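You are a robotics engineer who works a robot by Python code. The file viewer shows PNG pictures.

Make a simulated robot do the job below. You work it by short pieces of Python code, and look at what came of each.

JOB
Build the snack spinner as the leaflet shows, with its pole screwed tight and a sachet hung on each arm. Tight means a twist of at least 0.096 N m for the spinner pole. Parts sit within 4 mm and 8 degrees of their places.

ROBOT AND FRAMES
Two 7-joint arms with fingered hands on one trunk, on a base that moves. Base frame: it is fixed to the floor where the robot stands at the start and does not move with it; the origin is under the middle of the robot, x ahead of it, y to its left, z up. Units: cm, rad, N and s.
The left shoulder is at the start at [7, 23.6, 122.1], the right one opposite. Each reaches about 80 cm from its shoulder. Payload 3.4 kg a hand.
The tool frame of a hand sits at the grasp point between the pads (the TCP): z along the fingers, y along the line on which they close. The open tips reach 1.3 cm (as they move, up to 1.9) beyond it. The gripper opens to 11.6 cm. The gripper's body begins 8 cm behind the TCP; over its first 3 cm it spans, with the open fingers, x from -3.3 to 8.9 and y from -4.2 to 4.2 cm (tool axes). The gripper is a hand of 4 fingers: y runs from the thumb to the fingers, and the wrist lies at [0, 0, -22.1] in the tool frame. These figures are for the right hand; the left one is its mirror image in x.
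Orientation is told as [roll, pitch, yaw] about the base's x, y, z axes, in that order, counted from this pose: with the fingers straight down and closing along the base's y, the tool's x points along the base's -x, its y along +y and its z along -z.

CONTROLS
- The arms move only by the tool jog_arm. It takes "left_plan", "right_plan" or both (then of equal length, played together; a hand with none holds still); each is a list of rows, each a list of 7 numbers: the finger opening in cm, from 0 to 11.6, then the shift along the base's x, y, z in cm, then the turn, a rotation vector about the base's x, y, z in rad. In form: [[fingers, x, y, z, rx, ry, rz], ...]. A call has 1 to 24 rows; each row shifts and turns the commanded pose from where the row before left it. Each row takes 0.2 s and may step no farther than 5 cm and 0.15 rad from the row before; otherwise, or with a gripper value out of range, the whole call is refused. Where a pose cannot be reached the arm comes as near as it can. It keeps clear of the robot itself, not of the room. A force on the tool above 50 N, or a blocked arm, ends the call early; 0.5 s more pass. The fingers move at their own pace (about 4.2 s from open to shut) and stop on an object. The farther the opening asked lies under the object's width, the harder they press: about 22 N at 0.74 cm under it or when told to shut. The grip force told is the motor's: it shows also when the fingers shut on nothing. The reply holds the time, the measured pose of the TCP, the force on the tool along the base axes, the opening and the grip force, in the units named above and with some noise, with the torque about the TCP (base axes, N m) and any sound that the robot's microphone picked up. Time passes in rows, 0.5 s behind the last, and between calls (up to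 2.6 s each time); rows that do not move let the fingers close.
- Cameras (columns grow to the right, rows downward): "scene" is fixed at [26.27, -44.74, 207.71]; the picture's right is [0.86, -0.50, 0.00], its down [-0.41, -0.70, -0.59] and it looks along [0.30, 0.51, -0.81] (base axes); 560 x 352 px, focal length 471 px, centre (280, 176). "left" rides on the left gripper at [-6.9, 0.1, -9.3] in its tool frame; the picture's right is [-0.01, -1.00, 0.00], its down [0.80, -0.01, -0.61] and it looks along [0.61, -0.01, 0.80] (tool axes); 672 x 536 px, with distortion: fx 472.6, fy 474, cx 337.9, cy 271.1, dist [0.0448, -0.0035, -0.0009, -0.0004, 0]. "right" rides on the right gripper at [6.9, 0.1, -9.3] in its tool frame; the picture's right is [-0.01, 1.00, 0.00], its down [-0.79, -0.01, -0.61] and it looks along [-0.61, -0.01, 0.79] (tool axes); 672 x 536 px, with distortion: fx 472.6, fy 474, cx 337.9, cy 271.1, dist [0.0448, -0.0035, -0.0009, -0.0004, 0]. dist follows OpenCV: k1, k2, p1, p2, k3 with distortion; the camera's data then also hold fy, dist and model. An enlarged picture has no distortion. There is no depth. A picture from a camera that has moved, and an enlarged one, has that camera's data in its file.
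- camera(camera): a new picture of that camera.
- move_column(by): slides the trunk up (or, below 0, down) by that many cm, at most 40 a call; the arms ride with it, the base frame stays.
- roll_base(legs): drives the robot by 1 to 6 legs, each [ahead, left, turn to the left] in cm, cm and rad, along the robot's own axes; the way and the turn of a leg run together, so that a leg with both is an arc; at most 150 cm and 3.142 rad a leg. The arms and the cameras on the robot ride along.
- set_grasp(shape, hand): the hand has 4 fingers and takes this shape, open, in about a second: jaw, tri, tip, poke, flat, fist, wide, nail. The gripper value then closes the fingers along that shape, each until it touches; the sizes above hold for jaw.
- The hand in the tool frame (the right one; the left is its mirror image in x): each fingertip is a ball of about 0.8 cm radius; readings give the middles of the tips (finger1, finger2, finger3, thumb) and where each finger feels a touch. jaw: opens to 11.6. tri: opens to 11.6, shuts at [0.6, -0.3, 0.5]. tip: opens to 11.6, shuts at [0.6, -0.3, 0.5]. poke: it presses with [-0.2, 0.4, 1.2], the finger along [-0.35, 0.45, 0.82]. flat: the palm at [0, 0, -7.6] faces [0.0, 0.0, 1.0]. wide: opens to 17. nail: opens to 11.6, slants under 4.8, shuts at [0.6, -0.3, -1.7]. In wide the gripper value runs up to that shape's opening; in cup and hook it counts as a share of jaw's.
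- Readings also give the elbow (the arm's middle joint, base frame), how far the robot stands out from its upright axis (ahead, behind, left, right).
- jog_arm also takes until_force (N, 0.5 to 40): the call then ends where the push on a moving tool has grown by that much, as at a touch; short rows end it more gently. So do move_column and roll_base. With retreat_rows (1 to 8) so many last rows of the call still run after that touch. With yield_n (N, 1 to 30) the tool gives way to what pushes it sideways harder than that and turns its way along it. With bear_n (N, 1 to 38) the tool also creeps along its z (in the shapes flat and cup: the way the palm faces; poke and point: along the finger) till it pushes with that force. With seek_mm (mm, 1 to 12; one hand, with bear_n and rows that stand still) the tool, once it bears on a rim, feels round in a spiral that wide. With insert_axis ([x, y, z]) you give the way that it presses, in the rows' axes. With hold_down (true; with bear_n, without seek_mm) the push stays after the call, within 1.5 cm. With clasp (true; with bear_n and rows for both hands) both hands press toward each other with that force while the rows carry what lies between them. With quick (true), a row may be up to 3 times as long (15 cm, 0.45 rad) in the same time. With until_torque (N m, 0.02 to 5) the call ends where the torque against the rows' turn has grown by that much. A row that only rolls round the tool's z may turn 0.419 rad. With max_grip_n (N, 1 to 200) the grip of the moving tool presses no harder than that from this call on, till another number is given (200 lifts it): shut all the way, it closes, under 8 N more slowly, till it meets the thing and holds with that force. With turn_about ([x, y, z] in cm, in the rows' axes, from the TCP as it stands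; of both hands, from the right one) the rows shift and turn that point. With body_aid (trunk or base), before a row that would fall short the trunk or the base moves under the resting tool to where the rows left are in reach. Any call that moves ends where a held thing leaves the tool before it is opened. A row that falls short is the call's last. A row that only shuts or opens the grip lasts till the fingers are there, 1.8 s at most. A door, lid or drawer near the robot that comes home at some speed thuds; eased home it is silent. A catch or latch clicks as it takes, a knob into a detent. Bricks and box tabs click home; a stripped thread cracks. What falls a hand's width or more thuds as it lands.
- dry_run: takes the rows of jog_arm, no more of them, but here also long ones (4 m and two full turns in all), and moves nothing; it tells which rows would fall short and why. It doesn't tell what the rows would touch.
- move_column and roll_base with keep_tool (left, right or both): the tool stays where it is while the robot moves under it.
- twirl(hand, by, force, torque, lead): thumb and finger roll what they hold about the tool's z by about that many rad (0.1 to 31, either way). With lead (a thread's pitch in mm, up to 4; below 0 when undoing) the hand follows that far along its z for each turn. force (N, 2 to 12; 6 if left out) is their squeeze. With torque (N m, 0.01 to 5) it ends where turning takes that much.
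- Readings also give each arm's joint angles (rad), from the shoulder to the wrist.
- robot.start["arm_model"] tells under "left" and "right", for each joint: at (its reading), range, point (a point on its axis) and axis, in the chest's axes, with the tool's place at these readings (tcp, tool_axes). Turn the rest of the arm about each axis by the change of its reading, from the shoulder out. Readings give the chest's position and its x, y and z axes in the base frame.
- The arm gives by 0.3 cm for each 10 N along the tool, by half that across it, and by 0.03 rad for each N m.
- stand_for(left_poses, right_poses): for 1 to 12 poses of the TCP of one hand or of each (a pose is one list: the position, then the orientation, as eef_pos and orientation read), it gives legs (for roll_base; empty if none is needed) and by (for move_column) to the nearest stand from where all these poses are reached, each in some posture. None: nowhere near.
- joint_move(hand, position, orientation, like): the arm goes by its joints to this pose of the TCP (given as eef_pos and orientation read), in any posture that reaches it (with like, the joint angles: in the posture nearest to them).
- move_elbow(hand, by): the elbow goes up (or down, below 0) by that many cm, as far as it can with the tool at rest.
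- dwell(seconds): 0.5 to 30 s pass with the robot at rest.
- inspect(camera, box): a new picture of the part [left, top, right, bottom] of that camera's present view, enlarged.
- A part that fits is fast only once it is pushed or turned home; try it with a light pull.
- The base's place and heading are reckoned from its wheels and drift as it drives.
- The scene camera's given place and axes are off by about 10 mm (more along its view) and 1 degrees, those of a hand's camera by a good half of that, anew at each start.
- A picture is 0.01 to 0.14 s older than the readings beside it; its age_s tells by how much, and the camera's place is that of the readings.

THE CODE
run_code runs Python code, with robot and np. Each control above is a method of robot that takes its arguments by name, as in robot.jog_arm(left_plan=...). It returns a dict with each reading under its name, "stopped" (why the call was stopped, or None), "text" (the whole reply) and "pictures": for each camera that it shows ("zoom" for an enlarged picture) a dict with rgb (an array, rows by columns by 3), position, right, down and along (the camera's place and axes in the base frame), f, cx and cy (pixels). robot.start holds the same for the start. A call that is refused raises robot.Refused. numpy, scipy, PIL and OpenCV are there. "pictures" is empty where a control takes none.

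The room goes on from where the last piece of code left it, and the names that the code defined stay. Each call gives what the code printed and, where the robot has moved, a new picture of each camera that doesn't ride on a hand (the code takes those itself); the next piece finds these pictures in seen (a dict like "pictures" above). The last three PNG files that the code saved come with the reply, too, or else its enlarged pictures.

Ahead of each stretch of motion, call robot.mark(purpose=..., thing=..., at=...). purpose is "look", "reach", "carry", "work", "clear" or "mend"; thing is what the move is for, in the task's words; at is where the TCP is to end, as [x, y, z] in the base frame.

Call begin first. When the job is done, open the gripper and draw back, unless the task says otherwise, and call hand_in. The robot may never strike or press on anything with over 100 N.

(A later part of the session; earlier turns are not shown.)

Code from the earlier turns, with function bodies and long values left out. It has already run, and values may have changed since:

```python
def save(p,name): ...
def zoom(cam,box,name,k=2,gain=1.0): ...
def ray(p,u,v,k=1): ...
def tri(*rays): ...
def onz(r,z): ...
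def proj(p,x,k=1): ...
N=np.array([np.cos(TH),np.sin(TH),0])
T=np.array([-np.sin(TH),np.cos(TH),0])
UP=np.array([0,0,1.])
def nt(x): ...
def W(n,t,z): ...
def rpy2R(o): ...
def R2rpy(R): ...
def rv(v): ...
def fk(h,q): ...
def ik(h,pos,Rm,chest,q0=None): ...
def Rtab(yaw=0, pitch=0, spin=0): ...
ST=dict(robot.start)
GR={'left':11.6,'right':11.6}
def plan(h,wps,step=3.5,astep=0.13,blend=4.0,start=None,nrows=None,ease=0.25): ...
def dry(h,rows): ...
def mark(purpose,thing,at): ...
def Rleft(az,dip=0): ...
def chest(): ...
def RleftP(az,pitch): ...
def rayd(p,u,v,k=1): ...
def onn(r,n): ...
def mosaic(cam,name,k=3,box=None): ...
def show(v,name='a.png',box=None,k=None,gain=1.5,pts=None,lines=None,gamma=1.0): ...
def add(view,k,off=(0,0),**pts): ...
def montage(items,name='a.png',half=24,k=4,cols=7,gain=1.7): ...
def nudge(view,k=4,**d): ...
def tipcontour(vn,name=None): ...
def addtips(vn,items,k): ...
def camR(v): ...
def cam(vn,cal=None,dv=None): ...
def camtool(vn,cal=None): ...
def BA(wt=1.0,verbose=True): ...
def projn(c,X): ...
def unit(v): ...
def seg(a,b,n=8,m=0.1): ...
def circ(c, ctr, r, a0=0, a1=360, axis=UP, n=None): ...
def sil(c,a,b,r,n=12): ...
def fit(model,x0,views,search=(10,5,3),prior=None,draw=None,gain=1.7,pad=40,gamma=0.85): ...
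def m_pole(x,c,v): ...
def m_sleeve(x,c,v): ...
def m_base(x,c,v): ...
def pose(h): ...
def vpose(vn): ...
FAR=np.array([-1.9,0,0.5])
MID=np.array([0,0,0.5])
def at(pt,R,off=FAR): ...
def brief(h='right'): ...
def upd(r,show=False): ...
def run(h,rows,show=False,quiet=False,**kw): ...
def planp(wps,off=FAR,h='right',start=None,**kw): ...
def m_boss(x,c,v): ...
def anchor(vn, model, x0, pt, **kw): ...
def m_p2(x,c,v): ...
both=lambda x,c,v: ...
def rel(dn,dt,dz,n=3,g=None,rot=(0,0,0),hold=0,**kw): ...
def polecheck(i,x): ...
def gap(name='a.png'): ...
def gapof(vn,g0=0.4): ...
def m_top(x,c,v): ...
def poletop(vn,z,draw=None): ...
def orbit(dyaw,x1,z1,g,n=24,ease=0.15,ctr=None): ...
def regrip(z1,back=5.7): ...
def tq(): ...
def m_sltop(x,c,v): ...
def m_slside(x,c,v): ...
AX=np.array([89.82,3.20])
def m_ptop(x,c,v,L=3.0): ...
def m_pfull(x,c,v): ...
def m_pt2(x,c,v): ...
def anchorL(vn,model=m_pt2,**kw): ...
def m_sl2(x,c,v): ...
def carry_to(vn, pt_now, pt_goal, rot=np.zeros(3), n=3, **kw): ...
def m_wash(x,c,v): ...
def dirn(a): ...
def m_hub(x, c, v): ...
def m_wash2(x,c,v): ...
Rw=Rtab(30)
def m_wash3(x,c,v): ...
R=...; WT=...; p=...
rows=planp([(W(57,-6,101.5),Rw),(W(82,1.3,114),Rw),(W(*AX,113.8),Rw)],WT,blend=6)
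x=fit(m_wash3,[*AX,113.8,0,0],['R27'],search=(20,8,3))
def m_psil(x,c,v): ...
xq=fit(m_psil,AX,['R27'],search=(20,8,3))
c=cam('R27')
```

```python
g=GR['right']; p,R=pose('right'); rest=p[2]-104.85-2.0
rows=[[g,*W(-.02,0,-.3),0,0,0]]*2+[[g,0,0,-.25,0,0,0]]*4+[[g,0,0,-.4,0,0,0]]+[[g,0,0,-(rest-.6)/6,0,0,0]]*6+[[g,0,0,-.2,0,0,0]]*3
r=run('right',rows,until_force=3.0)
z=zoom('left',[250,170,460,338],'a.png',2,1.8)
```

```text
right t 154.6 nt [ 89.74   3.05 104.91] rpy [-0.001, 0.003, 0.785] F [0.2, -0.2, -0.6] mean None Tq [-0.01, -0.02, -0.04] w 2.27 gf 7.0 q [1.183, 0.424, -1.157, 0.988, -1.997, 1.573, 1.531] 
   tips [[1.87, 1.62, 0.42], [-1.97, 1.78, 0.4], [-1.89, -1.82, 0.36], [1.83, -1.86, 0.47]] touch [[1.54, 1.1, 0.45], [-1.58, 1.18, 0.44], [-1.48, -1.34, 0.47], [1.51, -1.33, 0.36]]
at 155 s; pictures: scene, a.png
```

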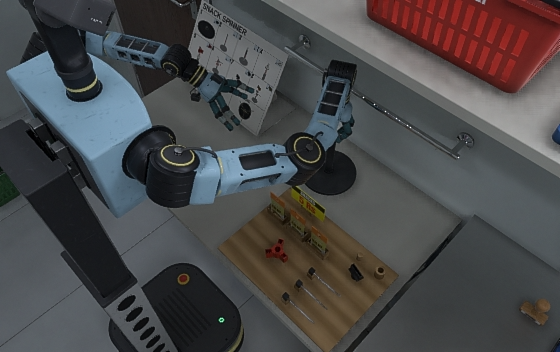

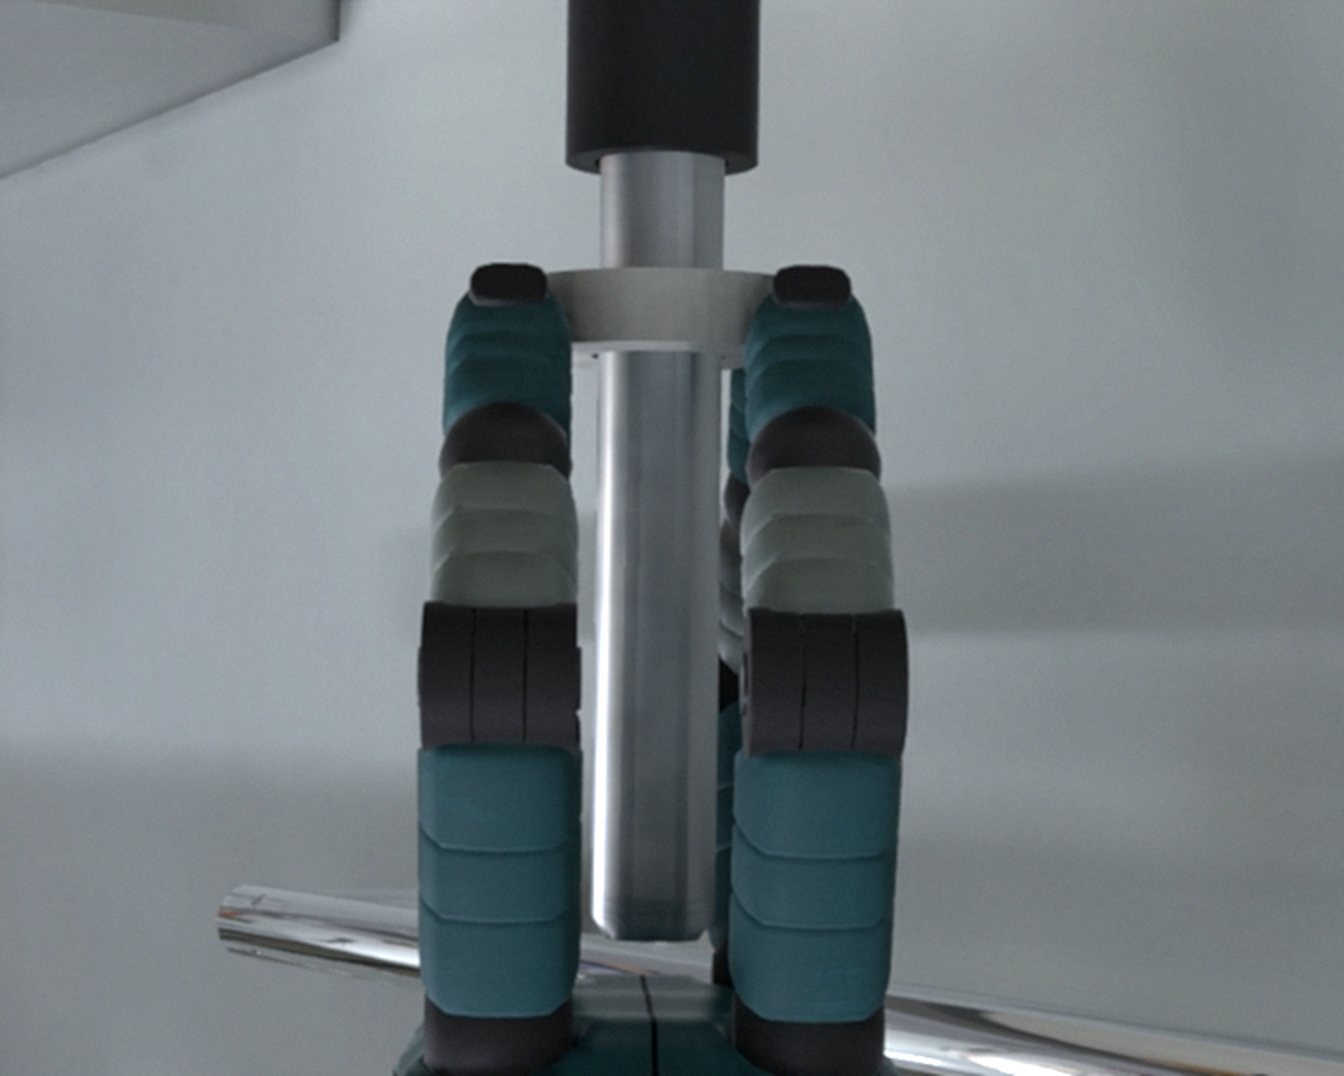

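```python
p,R=pose('right'); mark('clear','washer',p+R[:,0]*7+UP*3)
run('right',[[4.2,0,0,0,0,0,0]])
z=zoom('left',[300,160,412,249],'a.png',1,1.8)
mosaic('scene','S28',6,[235,222,328,280])
def m_hub(x,c,v):
    # n,t,ztop,ang,R,r,rout,hw,height
    top=W(*x[:3]); L=[circ(c,top,x[5])]
    for k in range(3):
        a=x[3]+k*2*np.pi/3; u=dirn(a); w=np.cross(UP,u); ob=top-UP*x[8]
        L.append(np.array([top+x[4]*dirn(a+b) for b in np.radians(np.linspace(38,82,6))]))
        for (p,q,nr) in ((u*1.6+w*x[7],u*x[6]+w*x[7],w),(u*x[6]+w*x[7],u*x[6]-w*x[7],u),(u*x[6]-w*x[7],u*1.6-w*x[7],-w)):
            L.append(seg(top+p,top+q,6,.2))
            if (c['position']-ob-p)@nr>0.2*np.linalg.norm(c['position']-ob): L.append(seg(ob+p,ob+q,6,.15))
    return L
xh=fit(m_hub,[57.42,-6.2,89.65,np.radians(147.5),1.57,.86,3.45,.8,3.0],['S28'],search=(3,2,2),draw='b',prior=[1,1,.001,1,1,1,1,1,1],gain=1.4)
xh=fit(m_hub,xh,['R26','R23'],search=(12,6,3),draw='c',gain=1.4); print(np.degrees(xh[3]))
```

```text
right t 155.7 nt [ 89.75   3.05 104.93] rpy [-0.001, 0.003, 0.785] F [0.0, -0.2, -0.7] mean [0.05, -0.26, -0.14] Tq [0.0, 0.02, 0.0] w 4.26 gf 0.1 q [1.183, 0.424, -1.157, 0.988, -1.997, 1.573, 1.531] 
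   tips [[1.9, 2.9, 0.55], [-1.94, 2.92, 0.52], [-1.9, -2.9, 0.52], [1.91, -2.85, 0.39]] touch None
fit [57.539 -6.04  89.65   2.557  1.562  0.858  3.459  0.748  3.384] med 0.11 sd [0.008 0.008 0.001 0.004 0.012 0.008 0.015 0.01  0.061]
b.png box [141, 58, 353, 292] k 3.4188
fit [57.3   -6.17  89.762  2.573  1.514  0.854  3.294  0.774  3.173] med 0.18 sd [0.025 0.011 0.023 0.002 0.005 0.004 0.009 0.004 0.018]
c.png box [0, 433, 593, 1041] k 1.3158
147.43539391951256
at 156 s; pictures: scene, a.png, b.png, c.png
```

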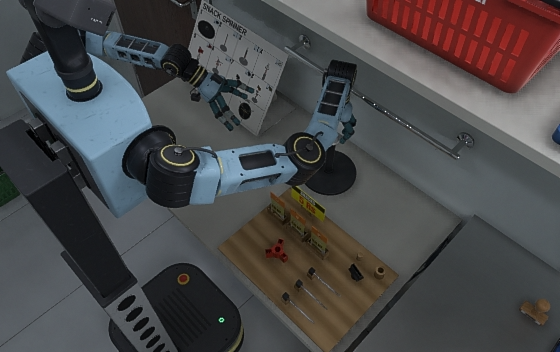

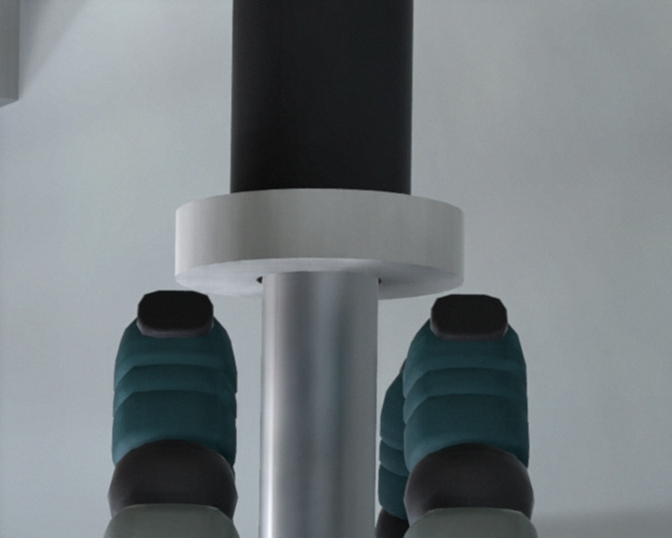

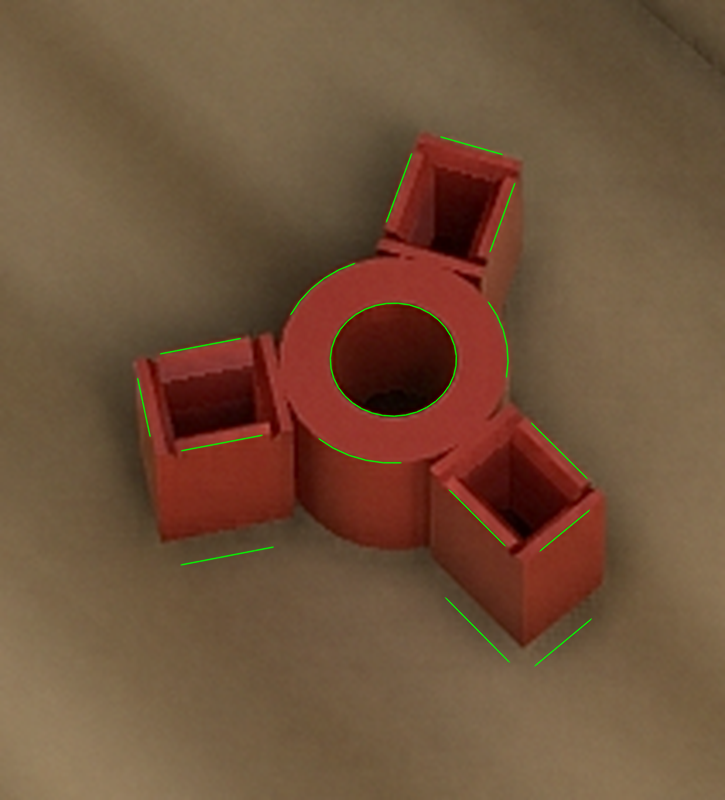

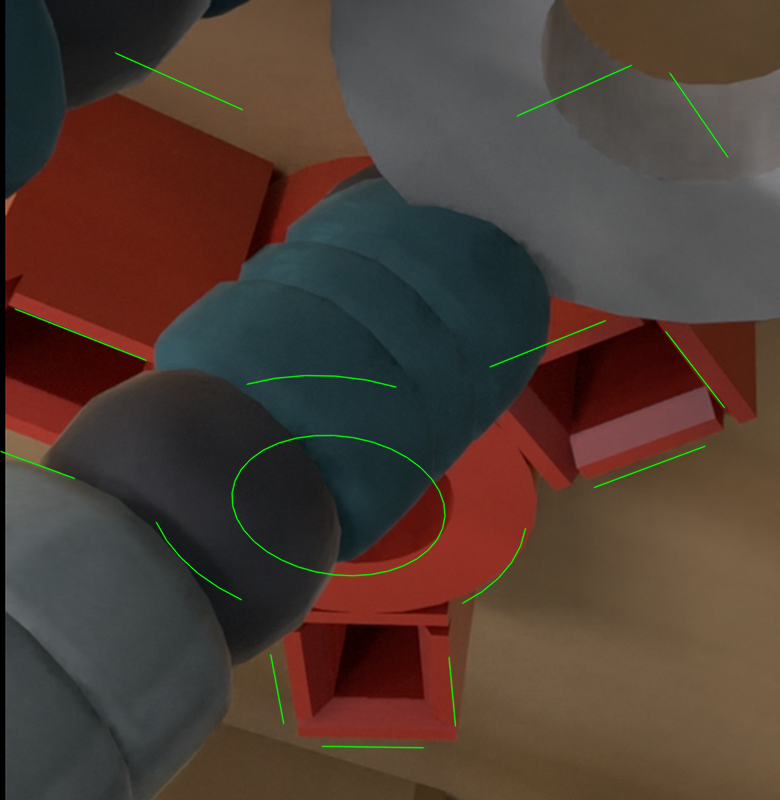

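```python
p,R=pose('right'); m0=p+R@MID
Rh=Rtab(57); HB=W(57.65,-6.0,0); tg=HB-Rh[:,1]*.75
mark('reach','hub',tg+UP*88.9)
rows=planp([(m0+R[:,0]*7+UP*2,R),(W(62,-6,104),Rtab(50)),(tg+UP*92,Rh,4.6)],MID,blend=4); print(len(rows)); dry('right',rows)
r=run('right',rows)
mosaic('right','R29',3,[120,0,550,400])
xh=fit(m_hub,[57.65,-6.0,89.2,np.radians(147),1.56,.86,3.42,.78,2.45],['R29'],search=(16,8,3),draw='b',gain=1.4); print(np.degrees(xh[3])); show('R29')
```

```text
17
every row is in reach
right fingertips at the last pose, as now bent (base frame): [[54.6, 7.9, 92.0], [55.7, 11.6, 92.0], [61.3, 9.8, 92.1], [60.1, 6.2, 92.2]]
right t 160.2 nt [58.22 -6.42 92.73] rpy [0.002, 0.0, 1.252] F [0.5, 0.4, 0.0] mean None Tq [0.02, -0.01, -0.03] w 4.54 gf 0.0 q [0.503, 1.391, -1.297, 2.196, -2.227, 1.075, 1.522] 
   tips [[1.89, 3.09, 0.42], [-1.93, 3.11, 0.42], [-1.87, -3.11, 0.5], [1.87, -3.14, 0.55]] touch None
Traceback (most recent call last):
  File "code60", line 8, in <module>
    xh=fit(m_hub,[57.65,-6.0,89.2,np.radians(147),1.56,.86,3.42,.78,2.45],['R29'],search=(16,8,3),draw='b',gain=1.4); print(np.degrees(xh[3])); show('R29')
  File "code24", line 37, in fit
    so=least_squares(f,x,loss='cauchy',f_scale=max(0.7,sr/4)); x=so.x
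  File "code24", line 34, in f
    r=[((projn(C[v],np.vstack(model(x,C[v],v)))-Tg[v][0])*Tg[v][1]).sum(1)*Tg[v][2] for v in views]
         ~~~~~~~~~~~~~~~~~~~~~~~~~~~~~~~~~~~~~~^~~~~~~~~
ValueError: operands could not be broadcast together with shapes (108,2) (114,2)
at 160 s; pictures: scene, 594_zoom.png, 595_zoom.png, 596_zoom.png
```

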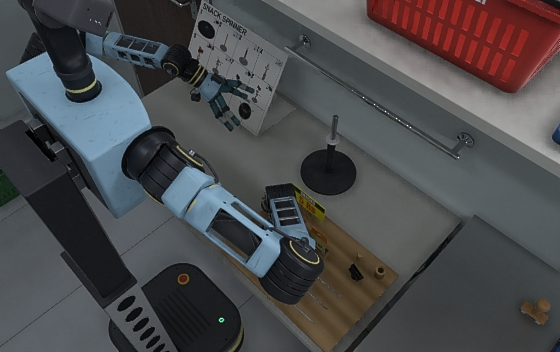

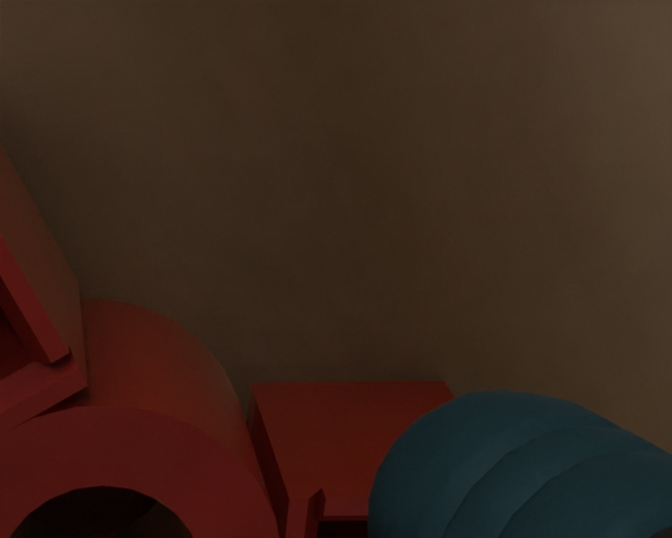

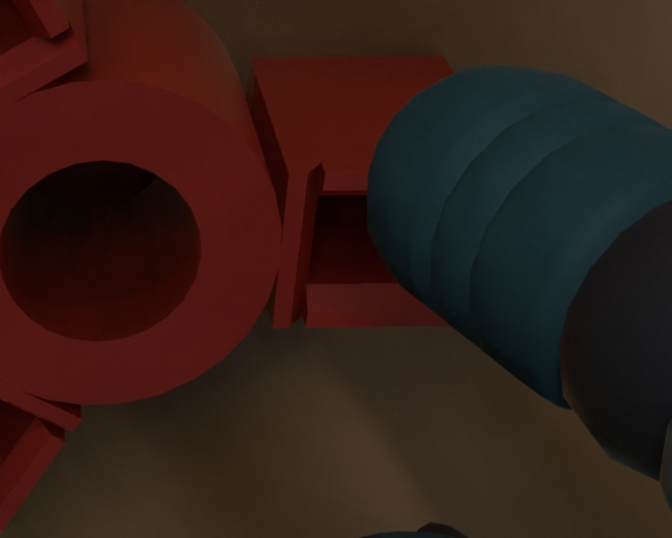

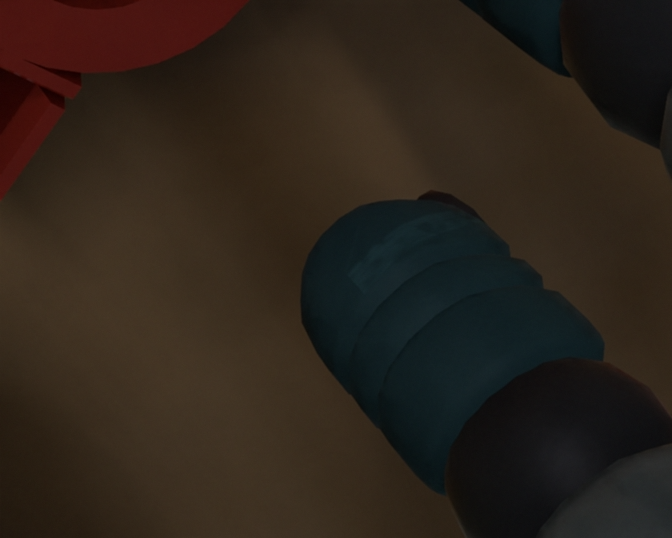

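```python
def m_ring(x,c,v): return [circ(c,W(*x[:3]),.869)]+[circ(c,W(*x[:3]),x[3])]
h0=nt(onz(ray(cam('R29'),718,570),89.2)); print(h0)
xr=fit(m_ring,[*h0,1.56],['R29'],search=(20,8,3))
def mk_hub(x0,bottom=True):
    def m(x,c,v):
        top=W(*x[:3]); L=[circ(c,top,.869)]
        for k in range(3):
            a=x[3]+k*2*np.pi/3; u=dirn(a); w=np.cross(UP,u); ob=top-UP*x[7]
            u0=dirn(x0[3]+k*2*np.pi/3); w0=np.cross(UP,u0); d=unit(c['position']-W(*x0[:3])-u0*2.5)
            L.append(np.array([top+x[4]*dirn(a+b) for b in np.radians(np.linspace(38,82,6))]))
            for (p,q,nr) in ((u*1.6+w*x[6],u*x[5]+w*x[6],w0),(u*x[5]+w*x[6],u*x[5]-w*x[6],u0),(u*x[5]-w*x[6],u*1.6-w*x[6],-w0)):
                L.append(seg(top+UP*x[8]+p,top+UP*x[8]+q,6,.2))
                if bottom and d@nr>0.3: L.append(seg(ob+p,ob+q,6,.15))
        return L
    return m
x0=[*xr[:3],np.radians(147),xr[3],3.42,.78,2.45,0]
xh=fit(mk_hub(x0),x0,['R29'],search=(12,6,3),draw='a',gain=1.6); print(np.degrees(xh[3])); show('R29','b.png',[200,100,1150,950],gain=2)
```

```text
[57.498 -5.975 89.2  ]
fit [57.574 -5.871 89.293  1.558] med 0.19 sd [0.006 0.01  0.022 0.004]
fit [57.575 -5.871 89.294  2.561  1.558  3.446  0.746  2.603 -0.004] med 0.16 sd [0.006 0.01  0.022 0.001 0.004 0.007 0.002 0.016 0.006]
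a.png box [400, 158, 1163, 913] k 1.0596
146.7620968294512
b.png box [200, 100, 1150, 950] k 1.2612
at 160 s; pictures: a.png, b.png
```

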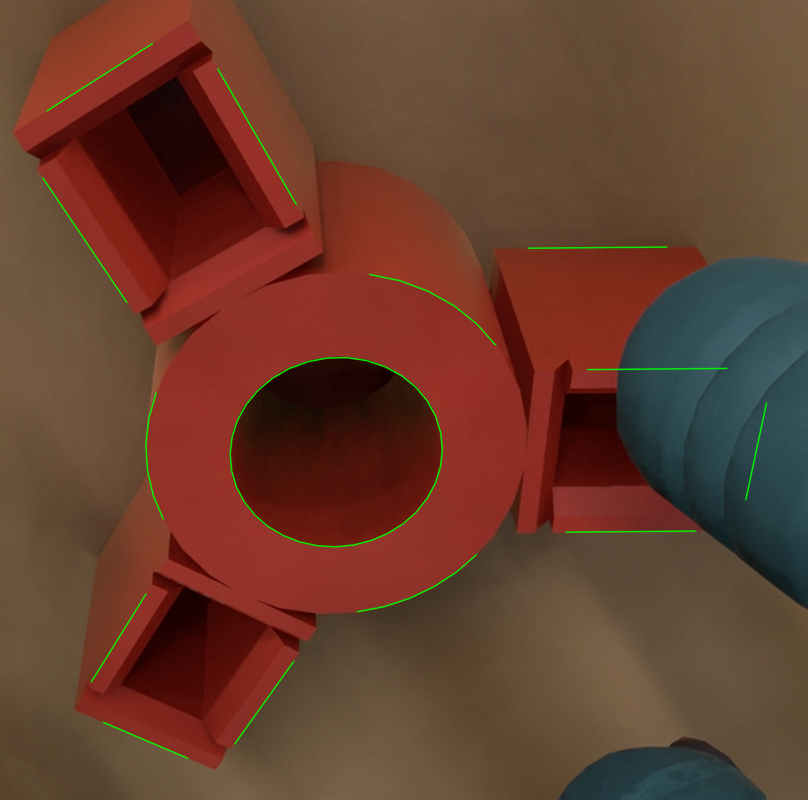

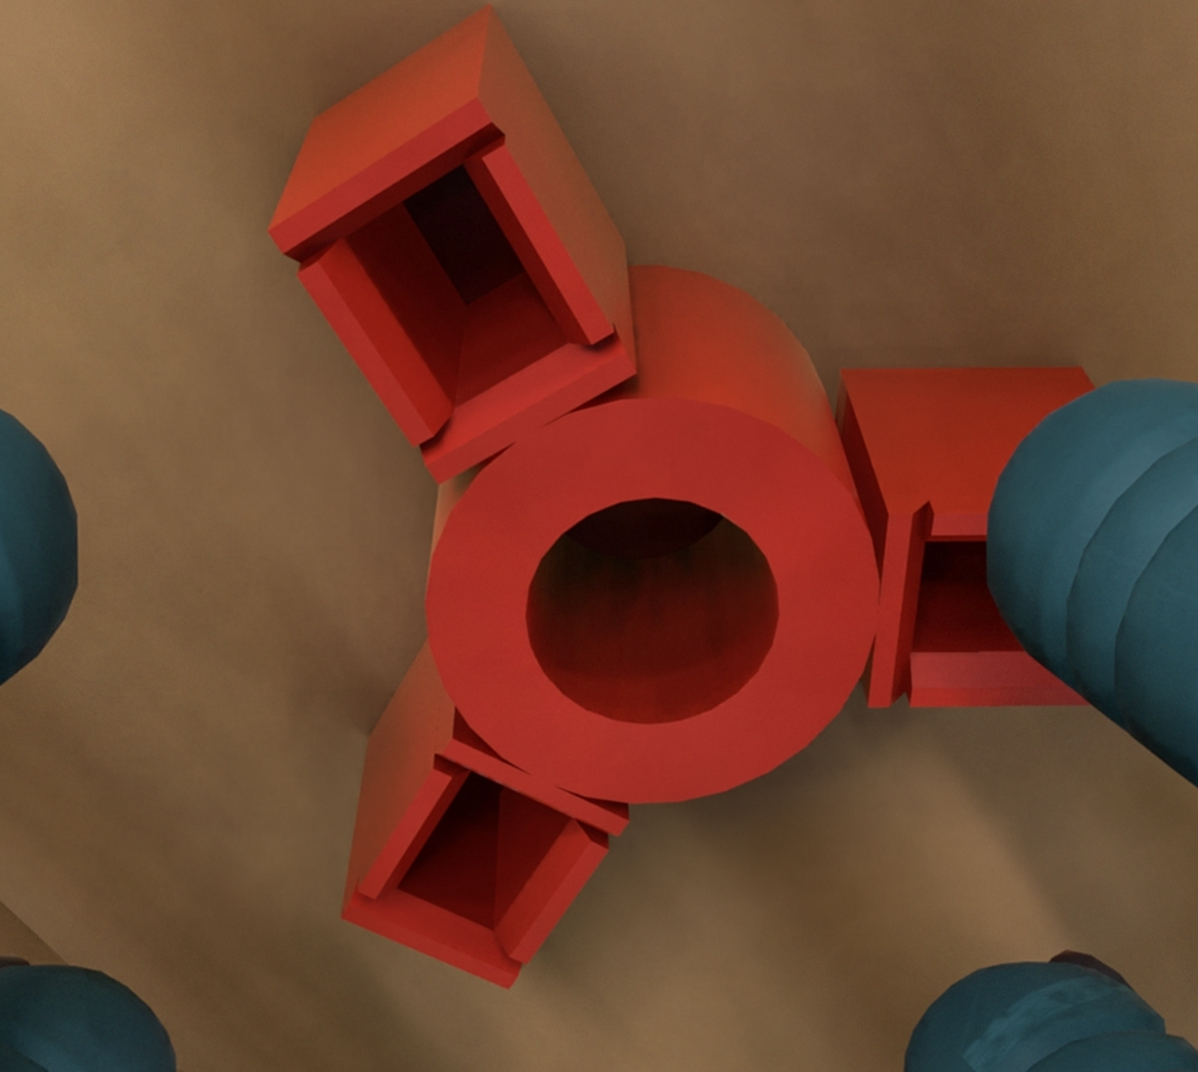

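```python
HUB=xh.copy()
Rh=Rtab(np.degrees(xh[3])-90); tg=W(xh[0],xh[1],0)-Rh[:,1]*.74
r=run('right',planp([(tg+UP*90.6,Rh),(tg+UP*88.25,Rh,4.2)],MID,step=1.2),until_force=4)
mosaic('right','R30',3,[120,60,550,420])
def hubfit(vn,x0,draw=None,bottom=False,search=(16,8,3)):
    x0=np.r_[x0[:4],HUB[4:]]; x=fit(mk_hub(x0,bottom),x0,[vn],search=search,draw=draw,prior=[1,1,1,1]+[.0005]*5); p,R=vpose(vn); print('hub in tool',R.T@(W(*x[:3])-p),'ang',np.degrees(x[3])); return x
x=hubfit('R30',xh,'a')
p,R=vpose('R30'); o=R.T@(W(*x[:3])-p)
if not r['stopped'] and abs(o[0])<.2 and abs(o[1]-.74)<.25:
    r=run('right',[[1.2,0,0,0,0,0,0]]*3,max_grip_n=10)
    mosaic('right','R31',3,[120,60,550,420]); x=hubfit('R31',x,'b')
```

```text
right t 162.2 nt [58.3  -6.38 88.85] rpy [-0.006, 0.004, 1.26] F [-0.7, -0.9, 0.5] mean None Tq [0.0, -0.03, 0.0] w 4.22 gf 0.0 q [0.459, 1.304, -1.326, 2.082, -2.302, 1.023, 1.52] 
   tips [[1.84, 3.03, 0.51], [-1.9, 2.83, 0.39], [-1.96, -2.97, 0.54], [1.84, -2.92, 0.56]] touch None
fit [57.634 -5.948 89.323  2.559  1.558  3.446  0.746  2.603 -0.004] med 0.23 sd [0.002 0.003 0.004 0.001 0.    0.    0.    0.    0.001]
a.png box [333, 157, 1290, 1032] k 0.9143
hub in tool [ 0.033  0.802 -0.553] ang 146.61249245219304
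right t 164.2 nt [58.29 -6.36 88.86] rpy [-0.006, 0.002, 1.26] F [0.4, 0.9, -0.4] mean [0.02, -0.07, 0.17] Tq [-0.02, 0.02, 0.0] w 1.66 gf 9.3 q [0.459, 1.304, -1.326, 2.084, -2.302, 1.023, 1.52] 
   tips [[1.88, 1.69, 0.51], [-1.96, 1.95, 0.46], [-1.93, -1.74, 0.46], [1.8, -1.52, 0.33]] touch [[1.31, 1.58, 0.43], [-1.38, 1.78, 0.4], [-2.17, -1.15, 0.45], [2.12, -0.99, 0.4]]
fit [57.59  -6.016 89.405  2.55   1.558  3.446  0.746  2.603 -0.004] med 0.19 sd [0.005 0.009 0.01  0.001 0.    0.    0.    0.    0.   ]
b.png box [332, 141, 1290, 1030] k 0.8999
hub in tool [ 0.13   0.803 -0.621] ang 146.08749117144555
at 164 s; pictures: scene, a.png, b.png
```

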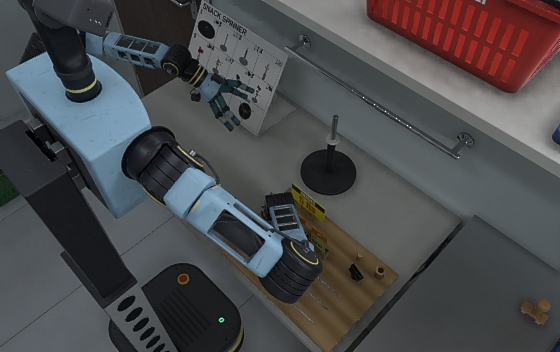

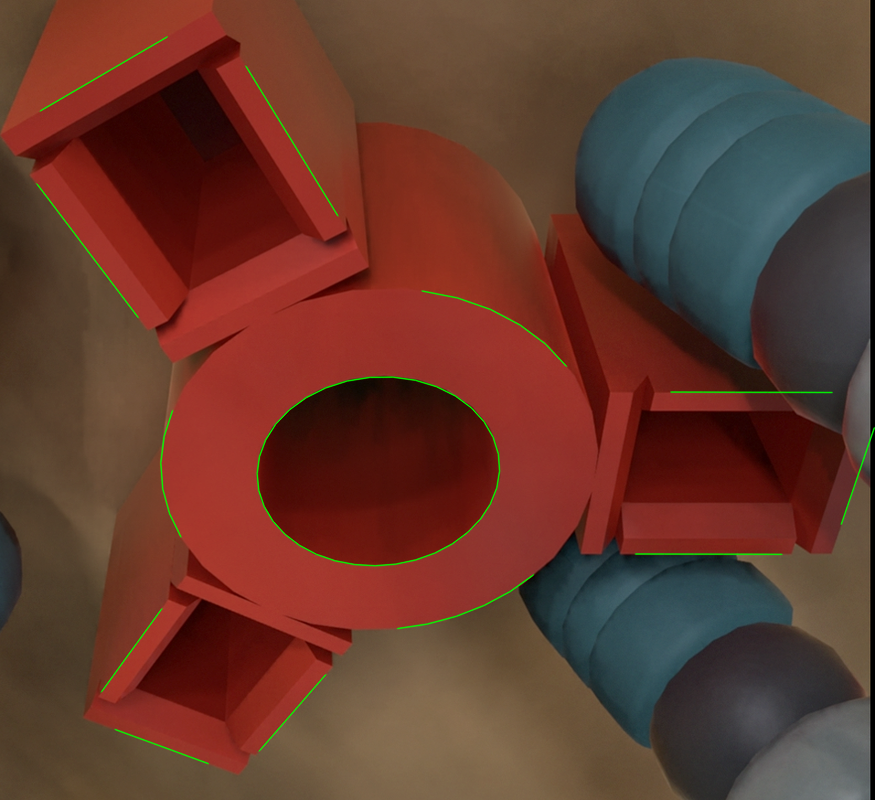

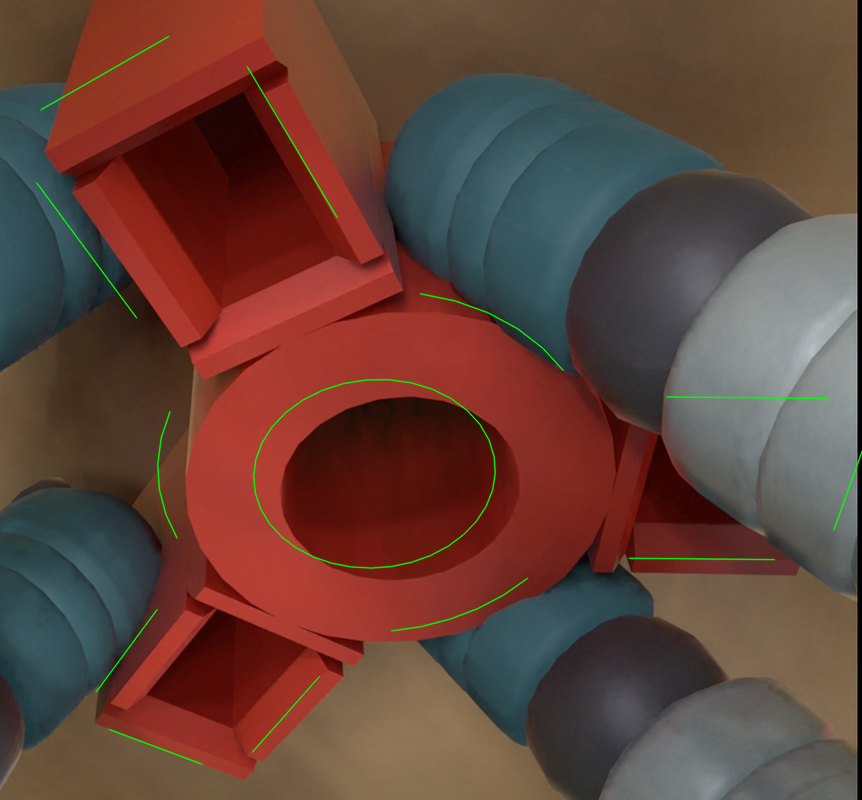

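```python
def m_hubT(x,c,v):
    top=W(*x[:3]); ax=unit(W(x[4],x[5],1)); Rt=rv(np.cross(UP,ax)); L=[circ(c,top,.869,axis=ax)]
    for k in range(3):
        a=x[3]+k*2*np.pi/3; u=Rt@dirn(a); w=np.cross(ax,u)
        L.append(np.array([top+1.558*Rt@dirn(a+b) for b in np.radians(np.linspace(38,82,6))]))
        for (p,q) in ((u*1.6+w*.746,u*3.446+w*.746),(u*3.446+w*.746,u*3.446-w*.746),(u*3.446-w*.746,u*1.6-w*.746)): L.append(seg(top+p,top+q,6,.2))
    return L
def hubfit(vn,z,ang,uv,draw=None):
    h0=nt(onz(ray(cam(vn),*uv),z))
    xr=fit(m_ring,[*h0,1.558],[vn],search=(30,12,5),prior=[1,1,1,.001])
    x=fit(m_hubT,[*xr[:3],np.radians(ang),0,0],[vn],search=(20,12,6,3),draw=draw); p,R=vpose(vn); print('hub in tool',R.T@(W(*x[:3])-p),'ang',np.degrees(x[3])); return x
x=hubfit('R31',89.32,146.5,(776,683),'a')
p,R=vpose('R31'); HT=R.T@(W(*x[:3])-p)
Rh2=Rtab(62)
mark('carry','hub',at(W(*AX,105.4),Rh2,HT))
rows=planp([(W(x[0],x[1],103),Rh),(W(81,1,116),Rh2),(W(*AX,115.6),Rh2)],HT,blend=5); print(len(rows)); dry('right',rows)
r=run('right',rows)
mosaic('right','R32',3,[120,0,550,420]);mosaic('left','L32',6,[290,130,402,400])
x=hubfit('R32',115.6,152,(776,863),'b'); show('L32','c.png')
```

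```text
fit [57.529 -5.749 89.34   1.558] med 0.64 sd [0.004 0.007 0.01  0.001]
fit [57.51  -5.785 89.39   2.525 -0.004  0.021] med 0.13 sd [0.003 0.004 0.007 0.001 0.001 0.002]
a.png box [379, 168, 1290, 1035] k 0.9227
hub in tool [-0.022  0.996 -0.608] ang 144.65229678982183
20
every row is in reach
right fingertips at the last pose, as now bent (base frame): [[84.7, 24.5, 114.5], [85.4, 28.3, 114.5], [88.9, 27.5, 114.5], [87.8, 23.9, 114.6]]
right t 169.7 nt [ 90.55   2.72 114.97] rpy [0.004, -0.005, 1.345] F [-0.1, -0.3, -0.5] mean None Tq [-0.03, 0.0, 0.0] w 1.64 gf 10.3 q [1.349, 0.436, -1.114, 1.005, -1.936, 1.754, 0.969] 
   tips [[1.87, 1.66, 0.44], [-1.96, 1.83, 0.39], [-1.81, -1.69, 0.41], [1.82, -1.43, 0.51]] touch [[1.22, 1.44, 0.34], [-1.41, 1.64, 0.4], [-2.06, -1.14, 0.41], [2.1, -0.96, 0.46]]
fit [ 89.736   3.154 115.541   1.558] med 0.33 sd [0.003 0.006 0.008 0.001]
fit [ 89.74    3.16  115.534   2.607   0.011  -0.005] med 0.21 sd [0.003 0.005 0.008 0.001 0.001 0.002]
b.png box [377, 345, 1290, 1218] k 0.9164
hub in tool [-0.014  0.982 -0.636] ang 149.37697894068438
c.png box [0, 0, 672, 1620] k 0.6617
at 170 s; pictures: scene, a.png, b.png, c.png
```

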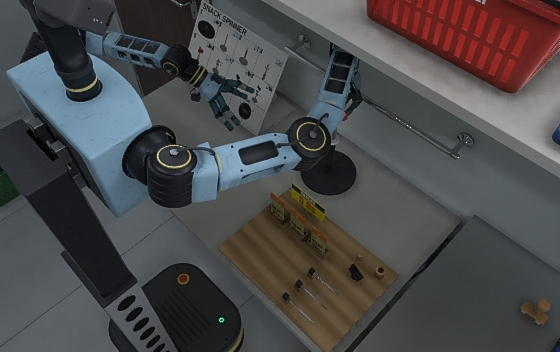

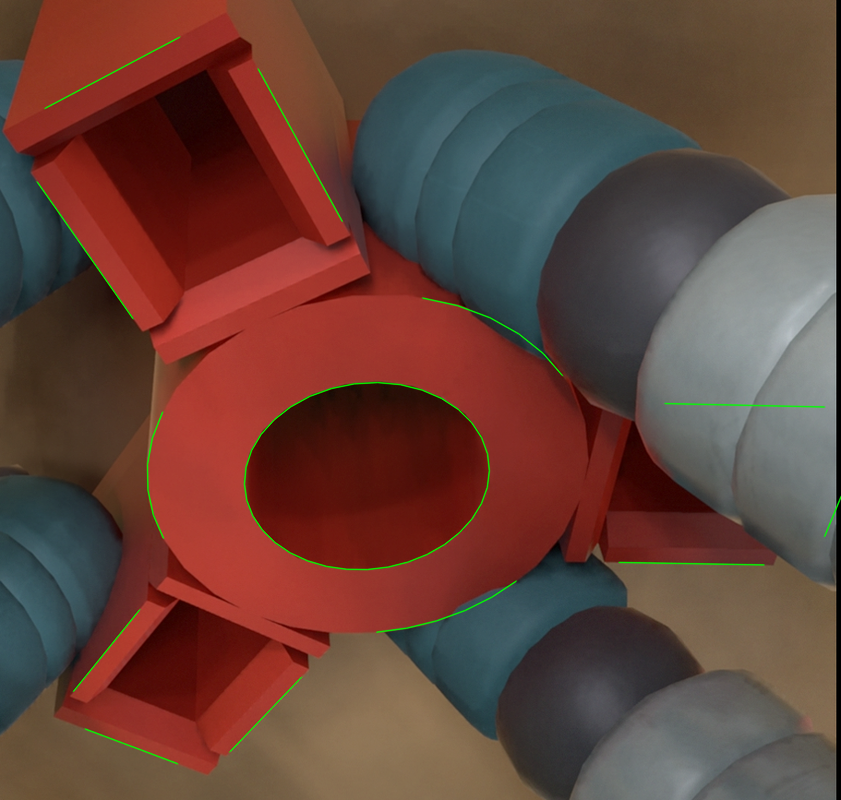

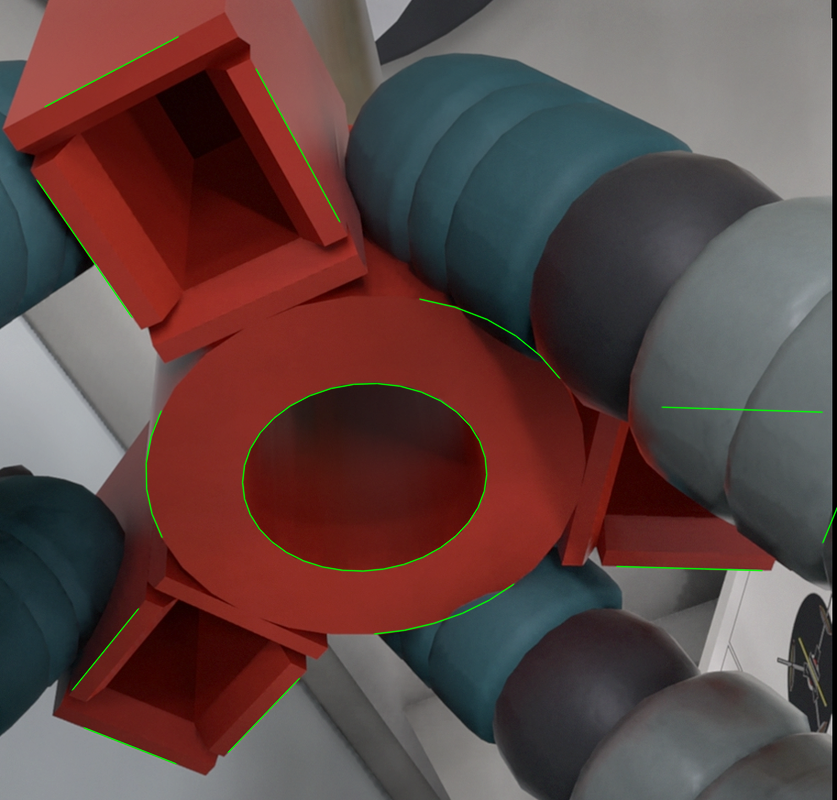

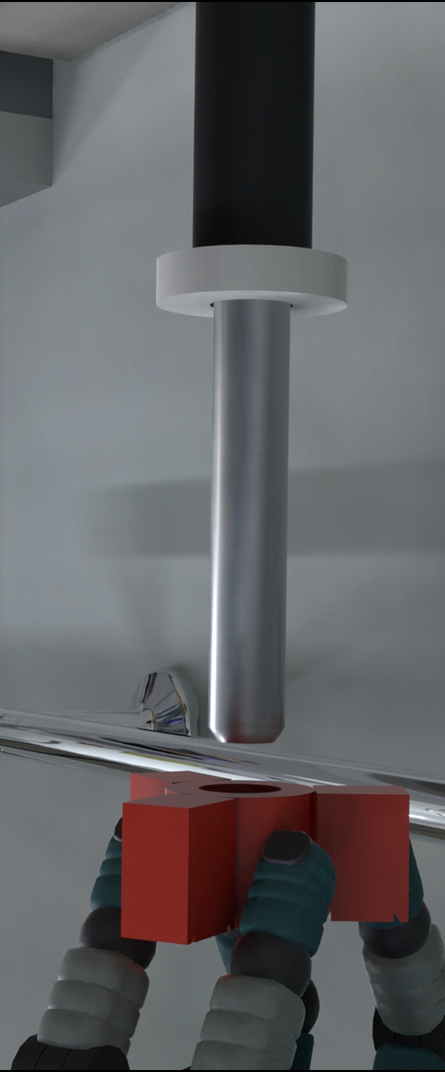

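```python
g=GR['right']
rows=[[g,*W(.05,.02,-.3),0,0,0]]*2+[[g,0,0,-.25,0,0,0]]*4+[[g,0,0,-.5,0,0,0]]+[[g,0,0,-1.25,0,0,0]]*6+[[g,0,0,-.15,0,0,0]]*7
r=run('right',rows,until_force=3.5)
z=zoom('left',[270,150,440,286],'a.png',1.5,1.8)
```

```text
STOPPED: stopped in row 19 (right hand): the force on the tool changed by as much as was asked; the commanded pose now lies on the row's line, as far along as the tool got
>> stopped in row 19 (right hand): the force on the tool changed by as much as was asked; the commanded pose now lies on the row's line, as far along as the tool got
right t 175.9 nt [ 90.59   2.78 104.78] rpy [0.004, -0.005, 1.345] F [0.0, -0.4, 0.4] mean None Tq [0.0, 0.02, 0.04] w 1.62 gf 9.6 q [1.208, 0.398, -1.171, 0.908, -1.983, 1.553, 0.927] 
   tips [[1.87, 1.66, 0.44], [-1.96, 1.83, 0.39], [-1.81, -1.69, 0.41], [1.81, -1.46, 0.53]] touch [[1.39, 1.53, 0.39], [-1.5, 1.64, 0.38], [-2.16, -1.18, 0.44], [2.1, -0.97, 0.46]]
at 176 s; pictures: scene, a.png
```

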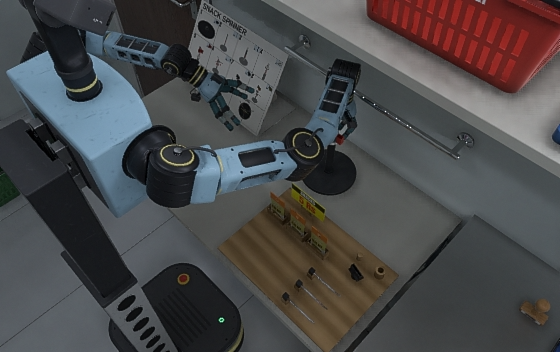

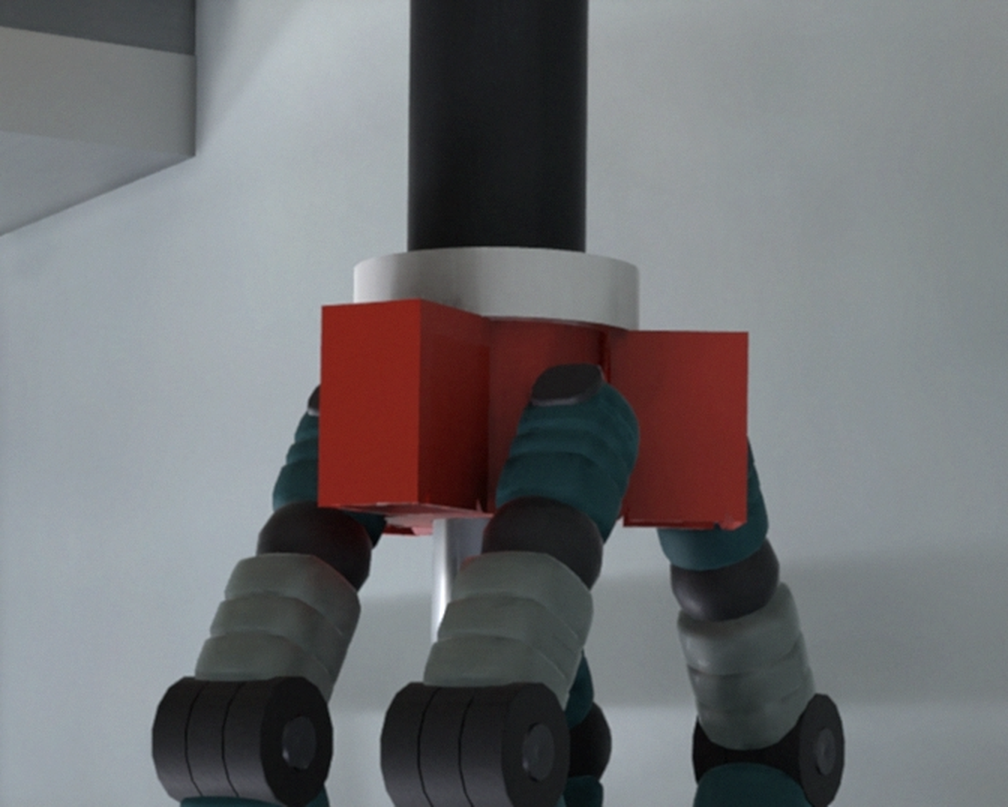

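```python
def m_wire(x,c,v):
    # block centre n,t, az, z at s=1, z at bend, s bend, s tip, z tip, r
    o=W(x[0],x[1],0); u=dirn(x[2]); a=o+u*1.0+UP*x[3]; b=o+u*x[5]+UP*x[4]; t=o+u*x[6]+UP*x[7]
    return sil(c,a+(b-a)*.1,b+(a-b)*.03,x[8],16)+sil(c,b+(t-b)*.1,t+(b-t)*.15,x[8],6)
def m_block(x,c,v):
    # centre n,t,ztop,az,half len,half wid,height ; outline of a rounded box
    return boxsil(c,W(x[0],x[1],x[2]-x[6]/2),np.c_[dirn(x[3]),np.cross(UP,dirn(x[3])),UP],[x[4],x[5],x[6]/2],.12,BX0[v])
def boxvis(c,ctr,R,h):
    d=R.T@(c['position']-ctr); E=[]
    for i in range(3):
        j,k=(i+1)%3,(i+2)%3
        for sj in(1,-1):
            for sk in(1,-1):
                if (sj*d[j]>h[j])!=(sk*d[k]>h[k]): E.append((i,j,k,sj,sk))
    return E
def boxsil(c,ctr,R,h,rr,E,n=6):
    L=[]
    for i,j,k,sj,sk in E:
        m=ctr+R[:,j]*sj*(h[j]-rr)+R[:,k]*sk*(h[k]-rr); nr=unit(np.cross(R[:,i],c['position']-m)); nr*=np.sign(nr@(R[:,j]*sj+R[:,k]*sk))
        L.append(seg(m+nr*rr-R[:,i]*h[i],m+nr*rr+R[:,i]*h[i],n,.18))
    return L
BX0={v:boxvis(cam(v),W(59.12,-17.39,89.9),np.c_[-T,N,UP],[.9,.8,.8]) for v in('R2','R3')}
xk=fit(m_block,[59.12,-17.39,90.68,-np.pi/2,.9,.8,1.6],['R2','R3'],search=(6,4,2),draw='ab',gain=2.2)
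xa=fit(m_wire,[xk[0],xk[1],-np.pi/2,89.8,89.7,8.5,10.03,90.08,.2],['R2','R3','R4'],search=(5,3,2),draw='c',prior=[1,.001,1,1,1,1,.001,1,1])
```

```text
fit [ 59.041 -17.595  90.86   -1.638   0.871   0.797   1.358] med 0.34 sd [0.017 0.019 0.045 0.018 0.014 0.011 0.06 ]
a.png box [1552, 322, 1721, 487] k 4
b.png box [1237, 409, 1404, 578] k 4
fit [ 59.09  -17.595  -1.575  89.94   89.65    8.277  10.03   90.18    0.116] med 0.23 sd [0.014 0.001 0.002 0.038 0.021 0.12  0.001 0.038 0.003]
c.png box [1213, 375, 1603, 546] k 2.3077
at 176 s; pictures: a.png, b.png, c.png
```

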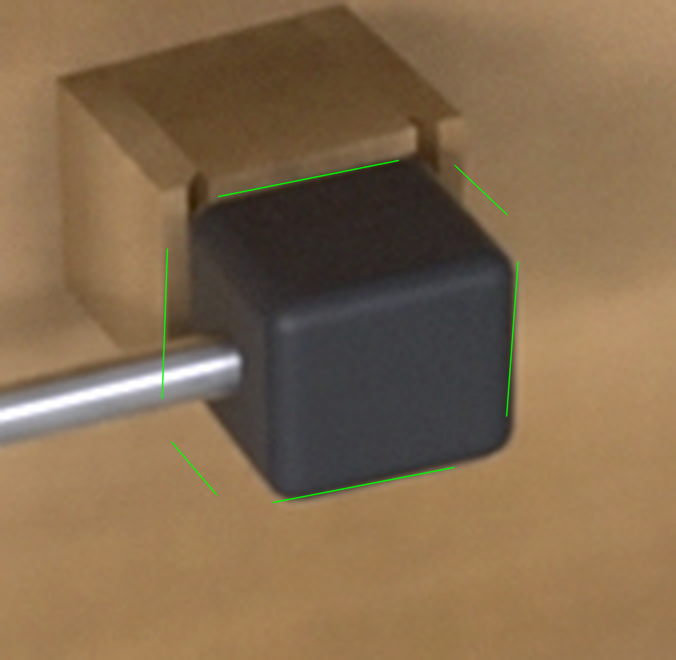

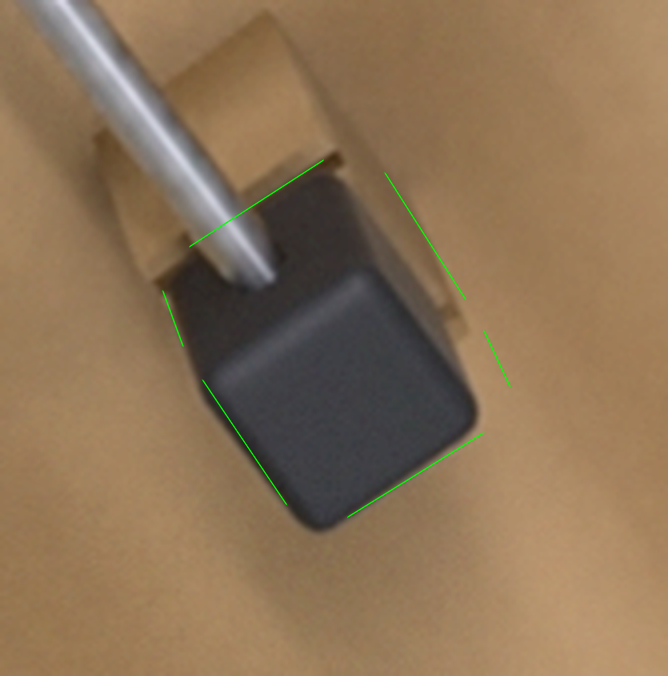

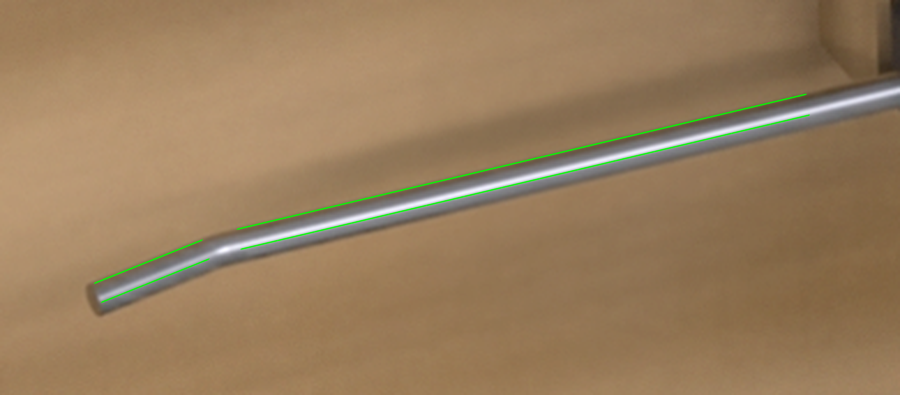

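```python
p,R=pose('right'); m0=p+R@MID; mark('clear','hub',p+R[:,0]*7+UP*5)
run('right',[[4.5,0,0,0,0,0,0]]); assert not ST.get('right_touch')
Ra=Rtab(90); ARM={1:W(49.15,-17.3,90.0),2:W(54.13,-17.35,90.0),3:W(59.12,-17.39,90.0)}
mark('reach','spinner arm',at(ARM[3],Ra))
rows=planp([(m0+UP*3.5+R[:,1]*.7,R,5.0),(m0+UP*4.5+R[:,1]*1+R[:,0]*7,R,5.0),(W(62,-19.5,102),Rtab(85),3.8),(at(ARM[3]+UP*3,Ra,FAR-MID),Ra,3.2)],MID,blend=2.5); print(len(rows)); dry('right',rows)
r=run('right',rows)
mosaic('right','R33',3,[224,0,448,400]); show('R33',gain=2)
```

```text
right t 177.3 nt [ 90.57   2.77 104.77] rpy [0.004, -0.005, 1.345] F [-0.1, 0.7, 0.8] mean [0.07, -0.2, 0.35] Tq [-0.04, 0.01, 0.04] w 4.56 gf 0.1 q [1.206, 0.398, -1.171, 0.909, -1.983, 1.552, 0.927] 
   tips [[1.9, 3.12, 0.55], [-1.88, 3.2, 0.39], [-1.99, -3.16, 0.53], [1.8, -3.09, 0.52]] touch None
20
every row is in reach
right fingertips at the last pose, as now bent (base frame): [[59.6, -6.2, 92.9], [58.5, -2.6, 93.0], [64.6, -1.0, 92.9], [65.5, -4.5, 92.9]]
right t 182.4 nt [ 58.97 -19.63  93.35] rpy [0.002, -0.006, 1.828] F [-0.2, 0.4, -0.3] mean None Tq [0.04, 0.0, 0.0] w 3.15 gf 0.2 q [0.546, 1.628, -1.326, 1.97, -1.874, 0.841, 0.461] 
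   tips [[1.96, 2.46, 0.48], [-1.94, 2.37, 0.47], [-1.84, -2.42, 0.42], [1.85, -2.44, 0.47]] touch None
a.png box [0, 0, 672, 1200] k 0.8933
at 182 s; pictures: scene, a.png
```

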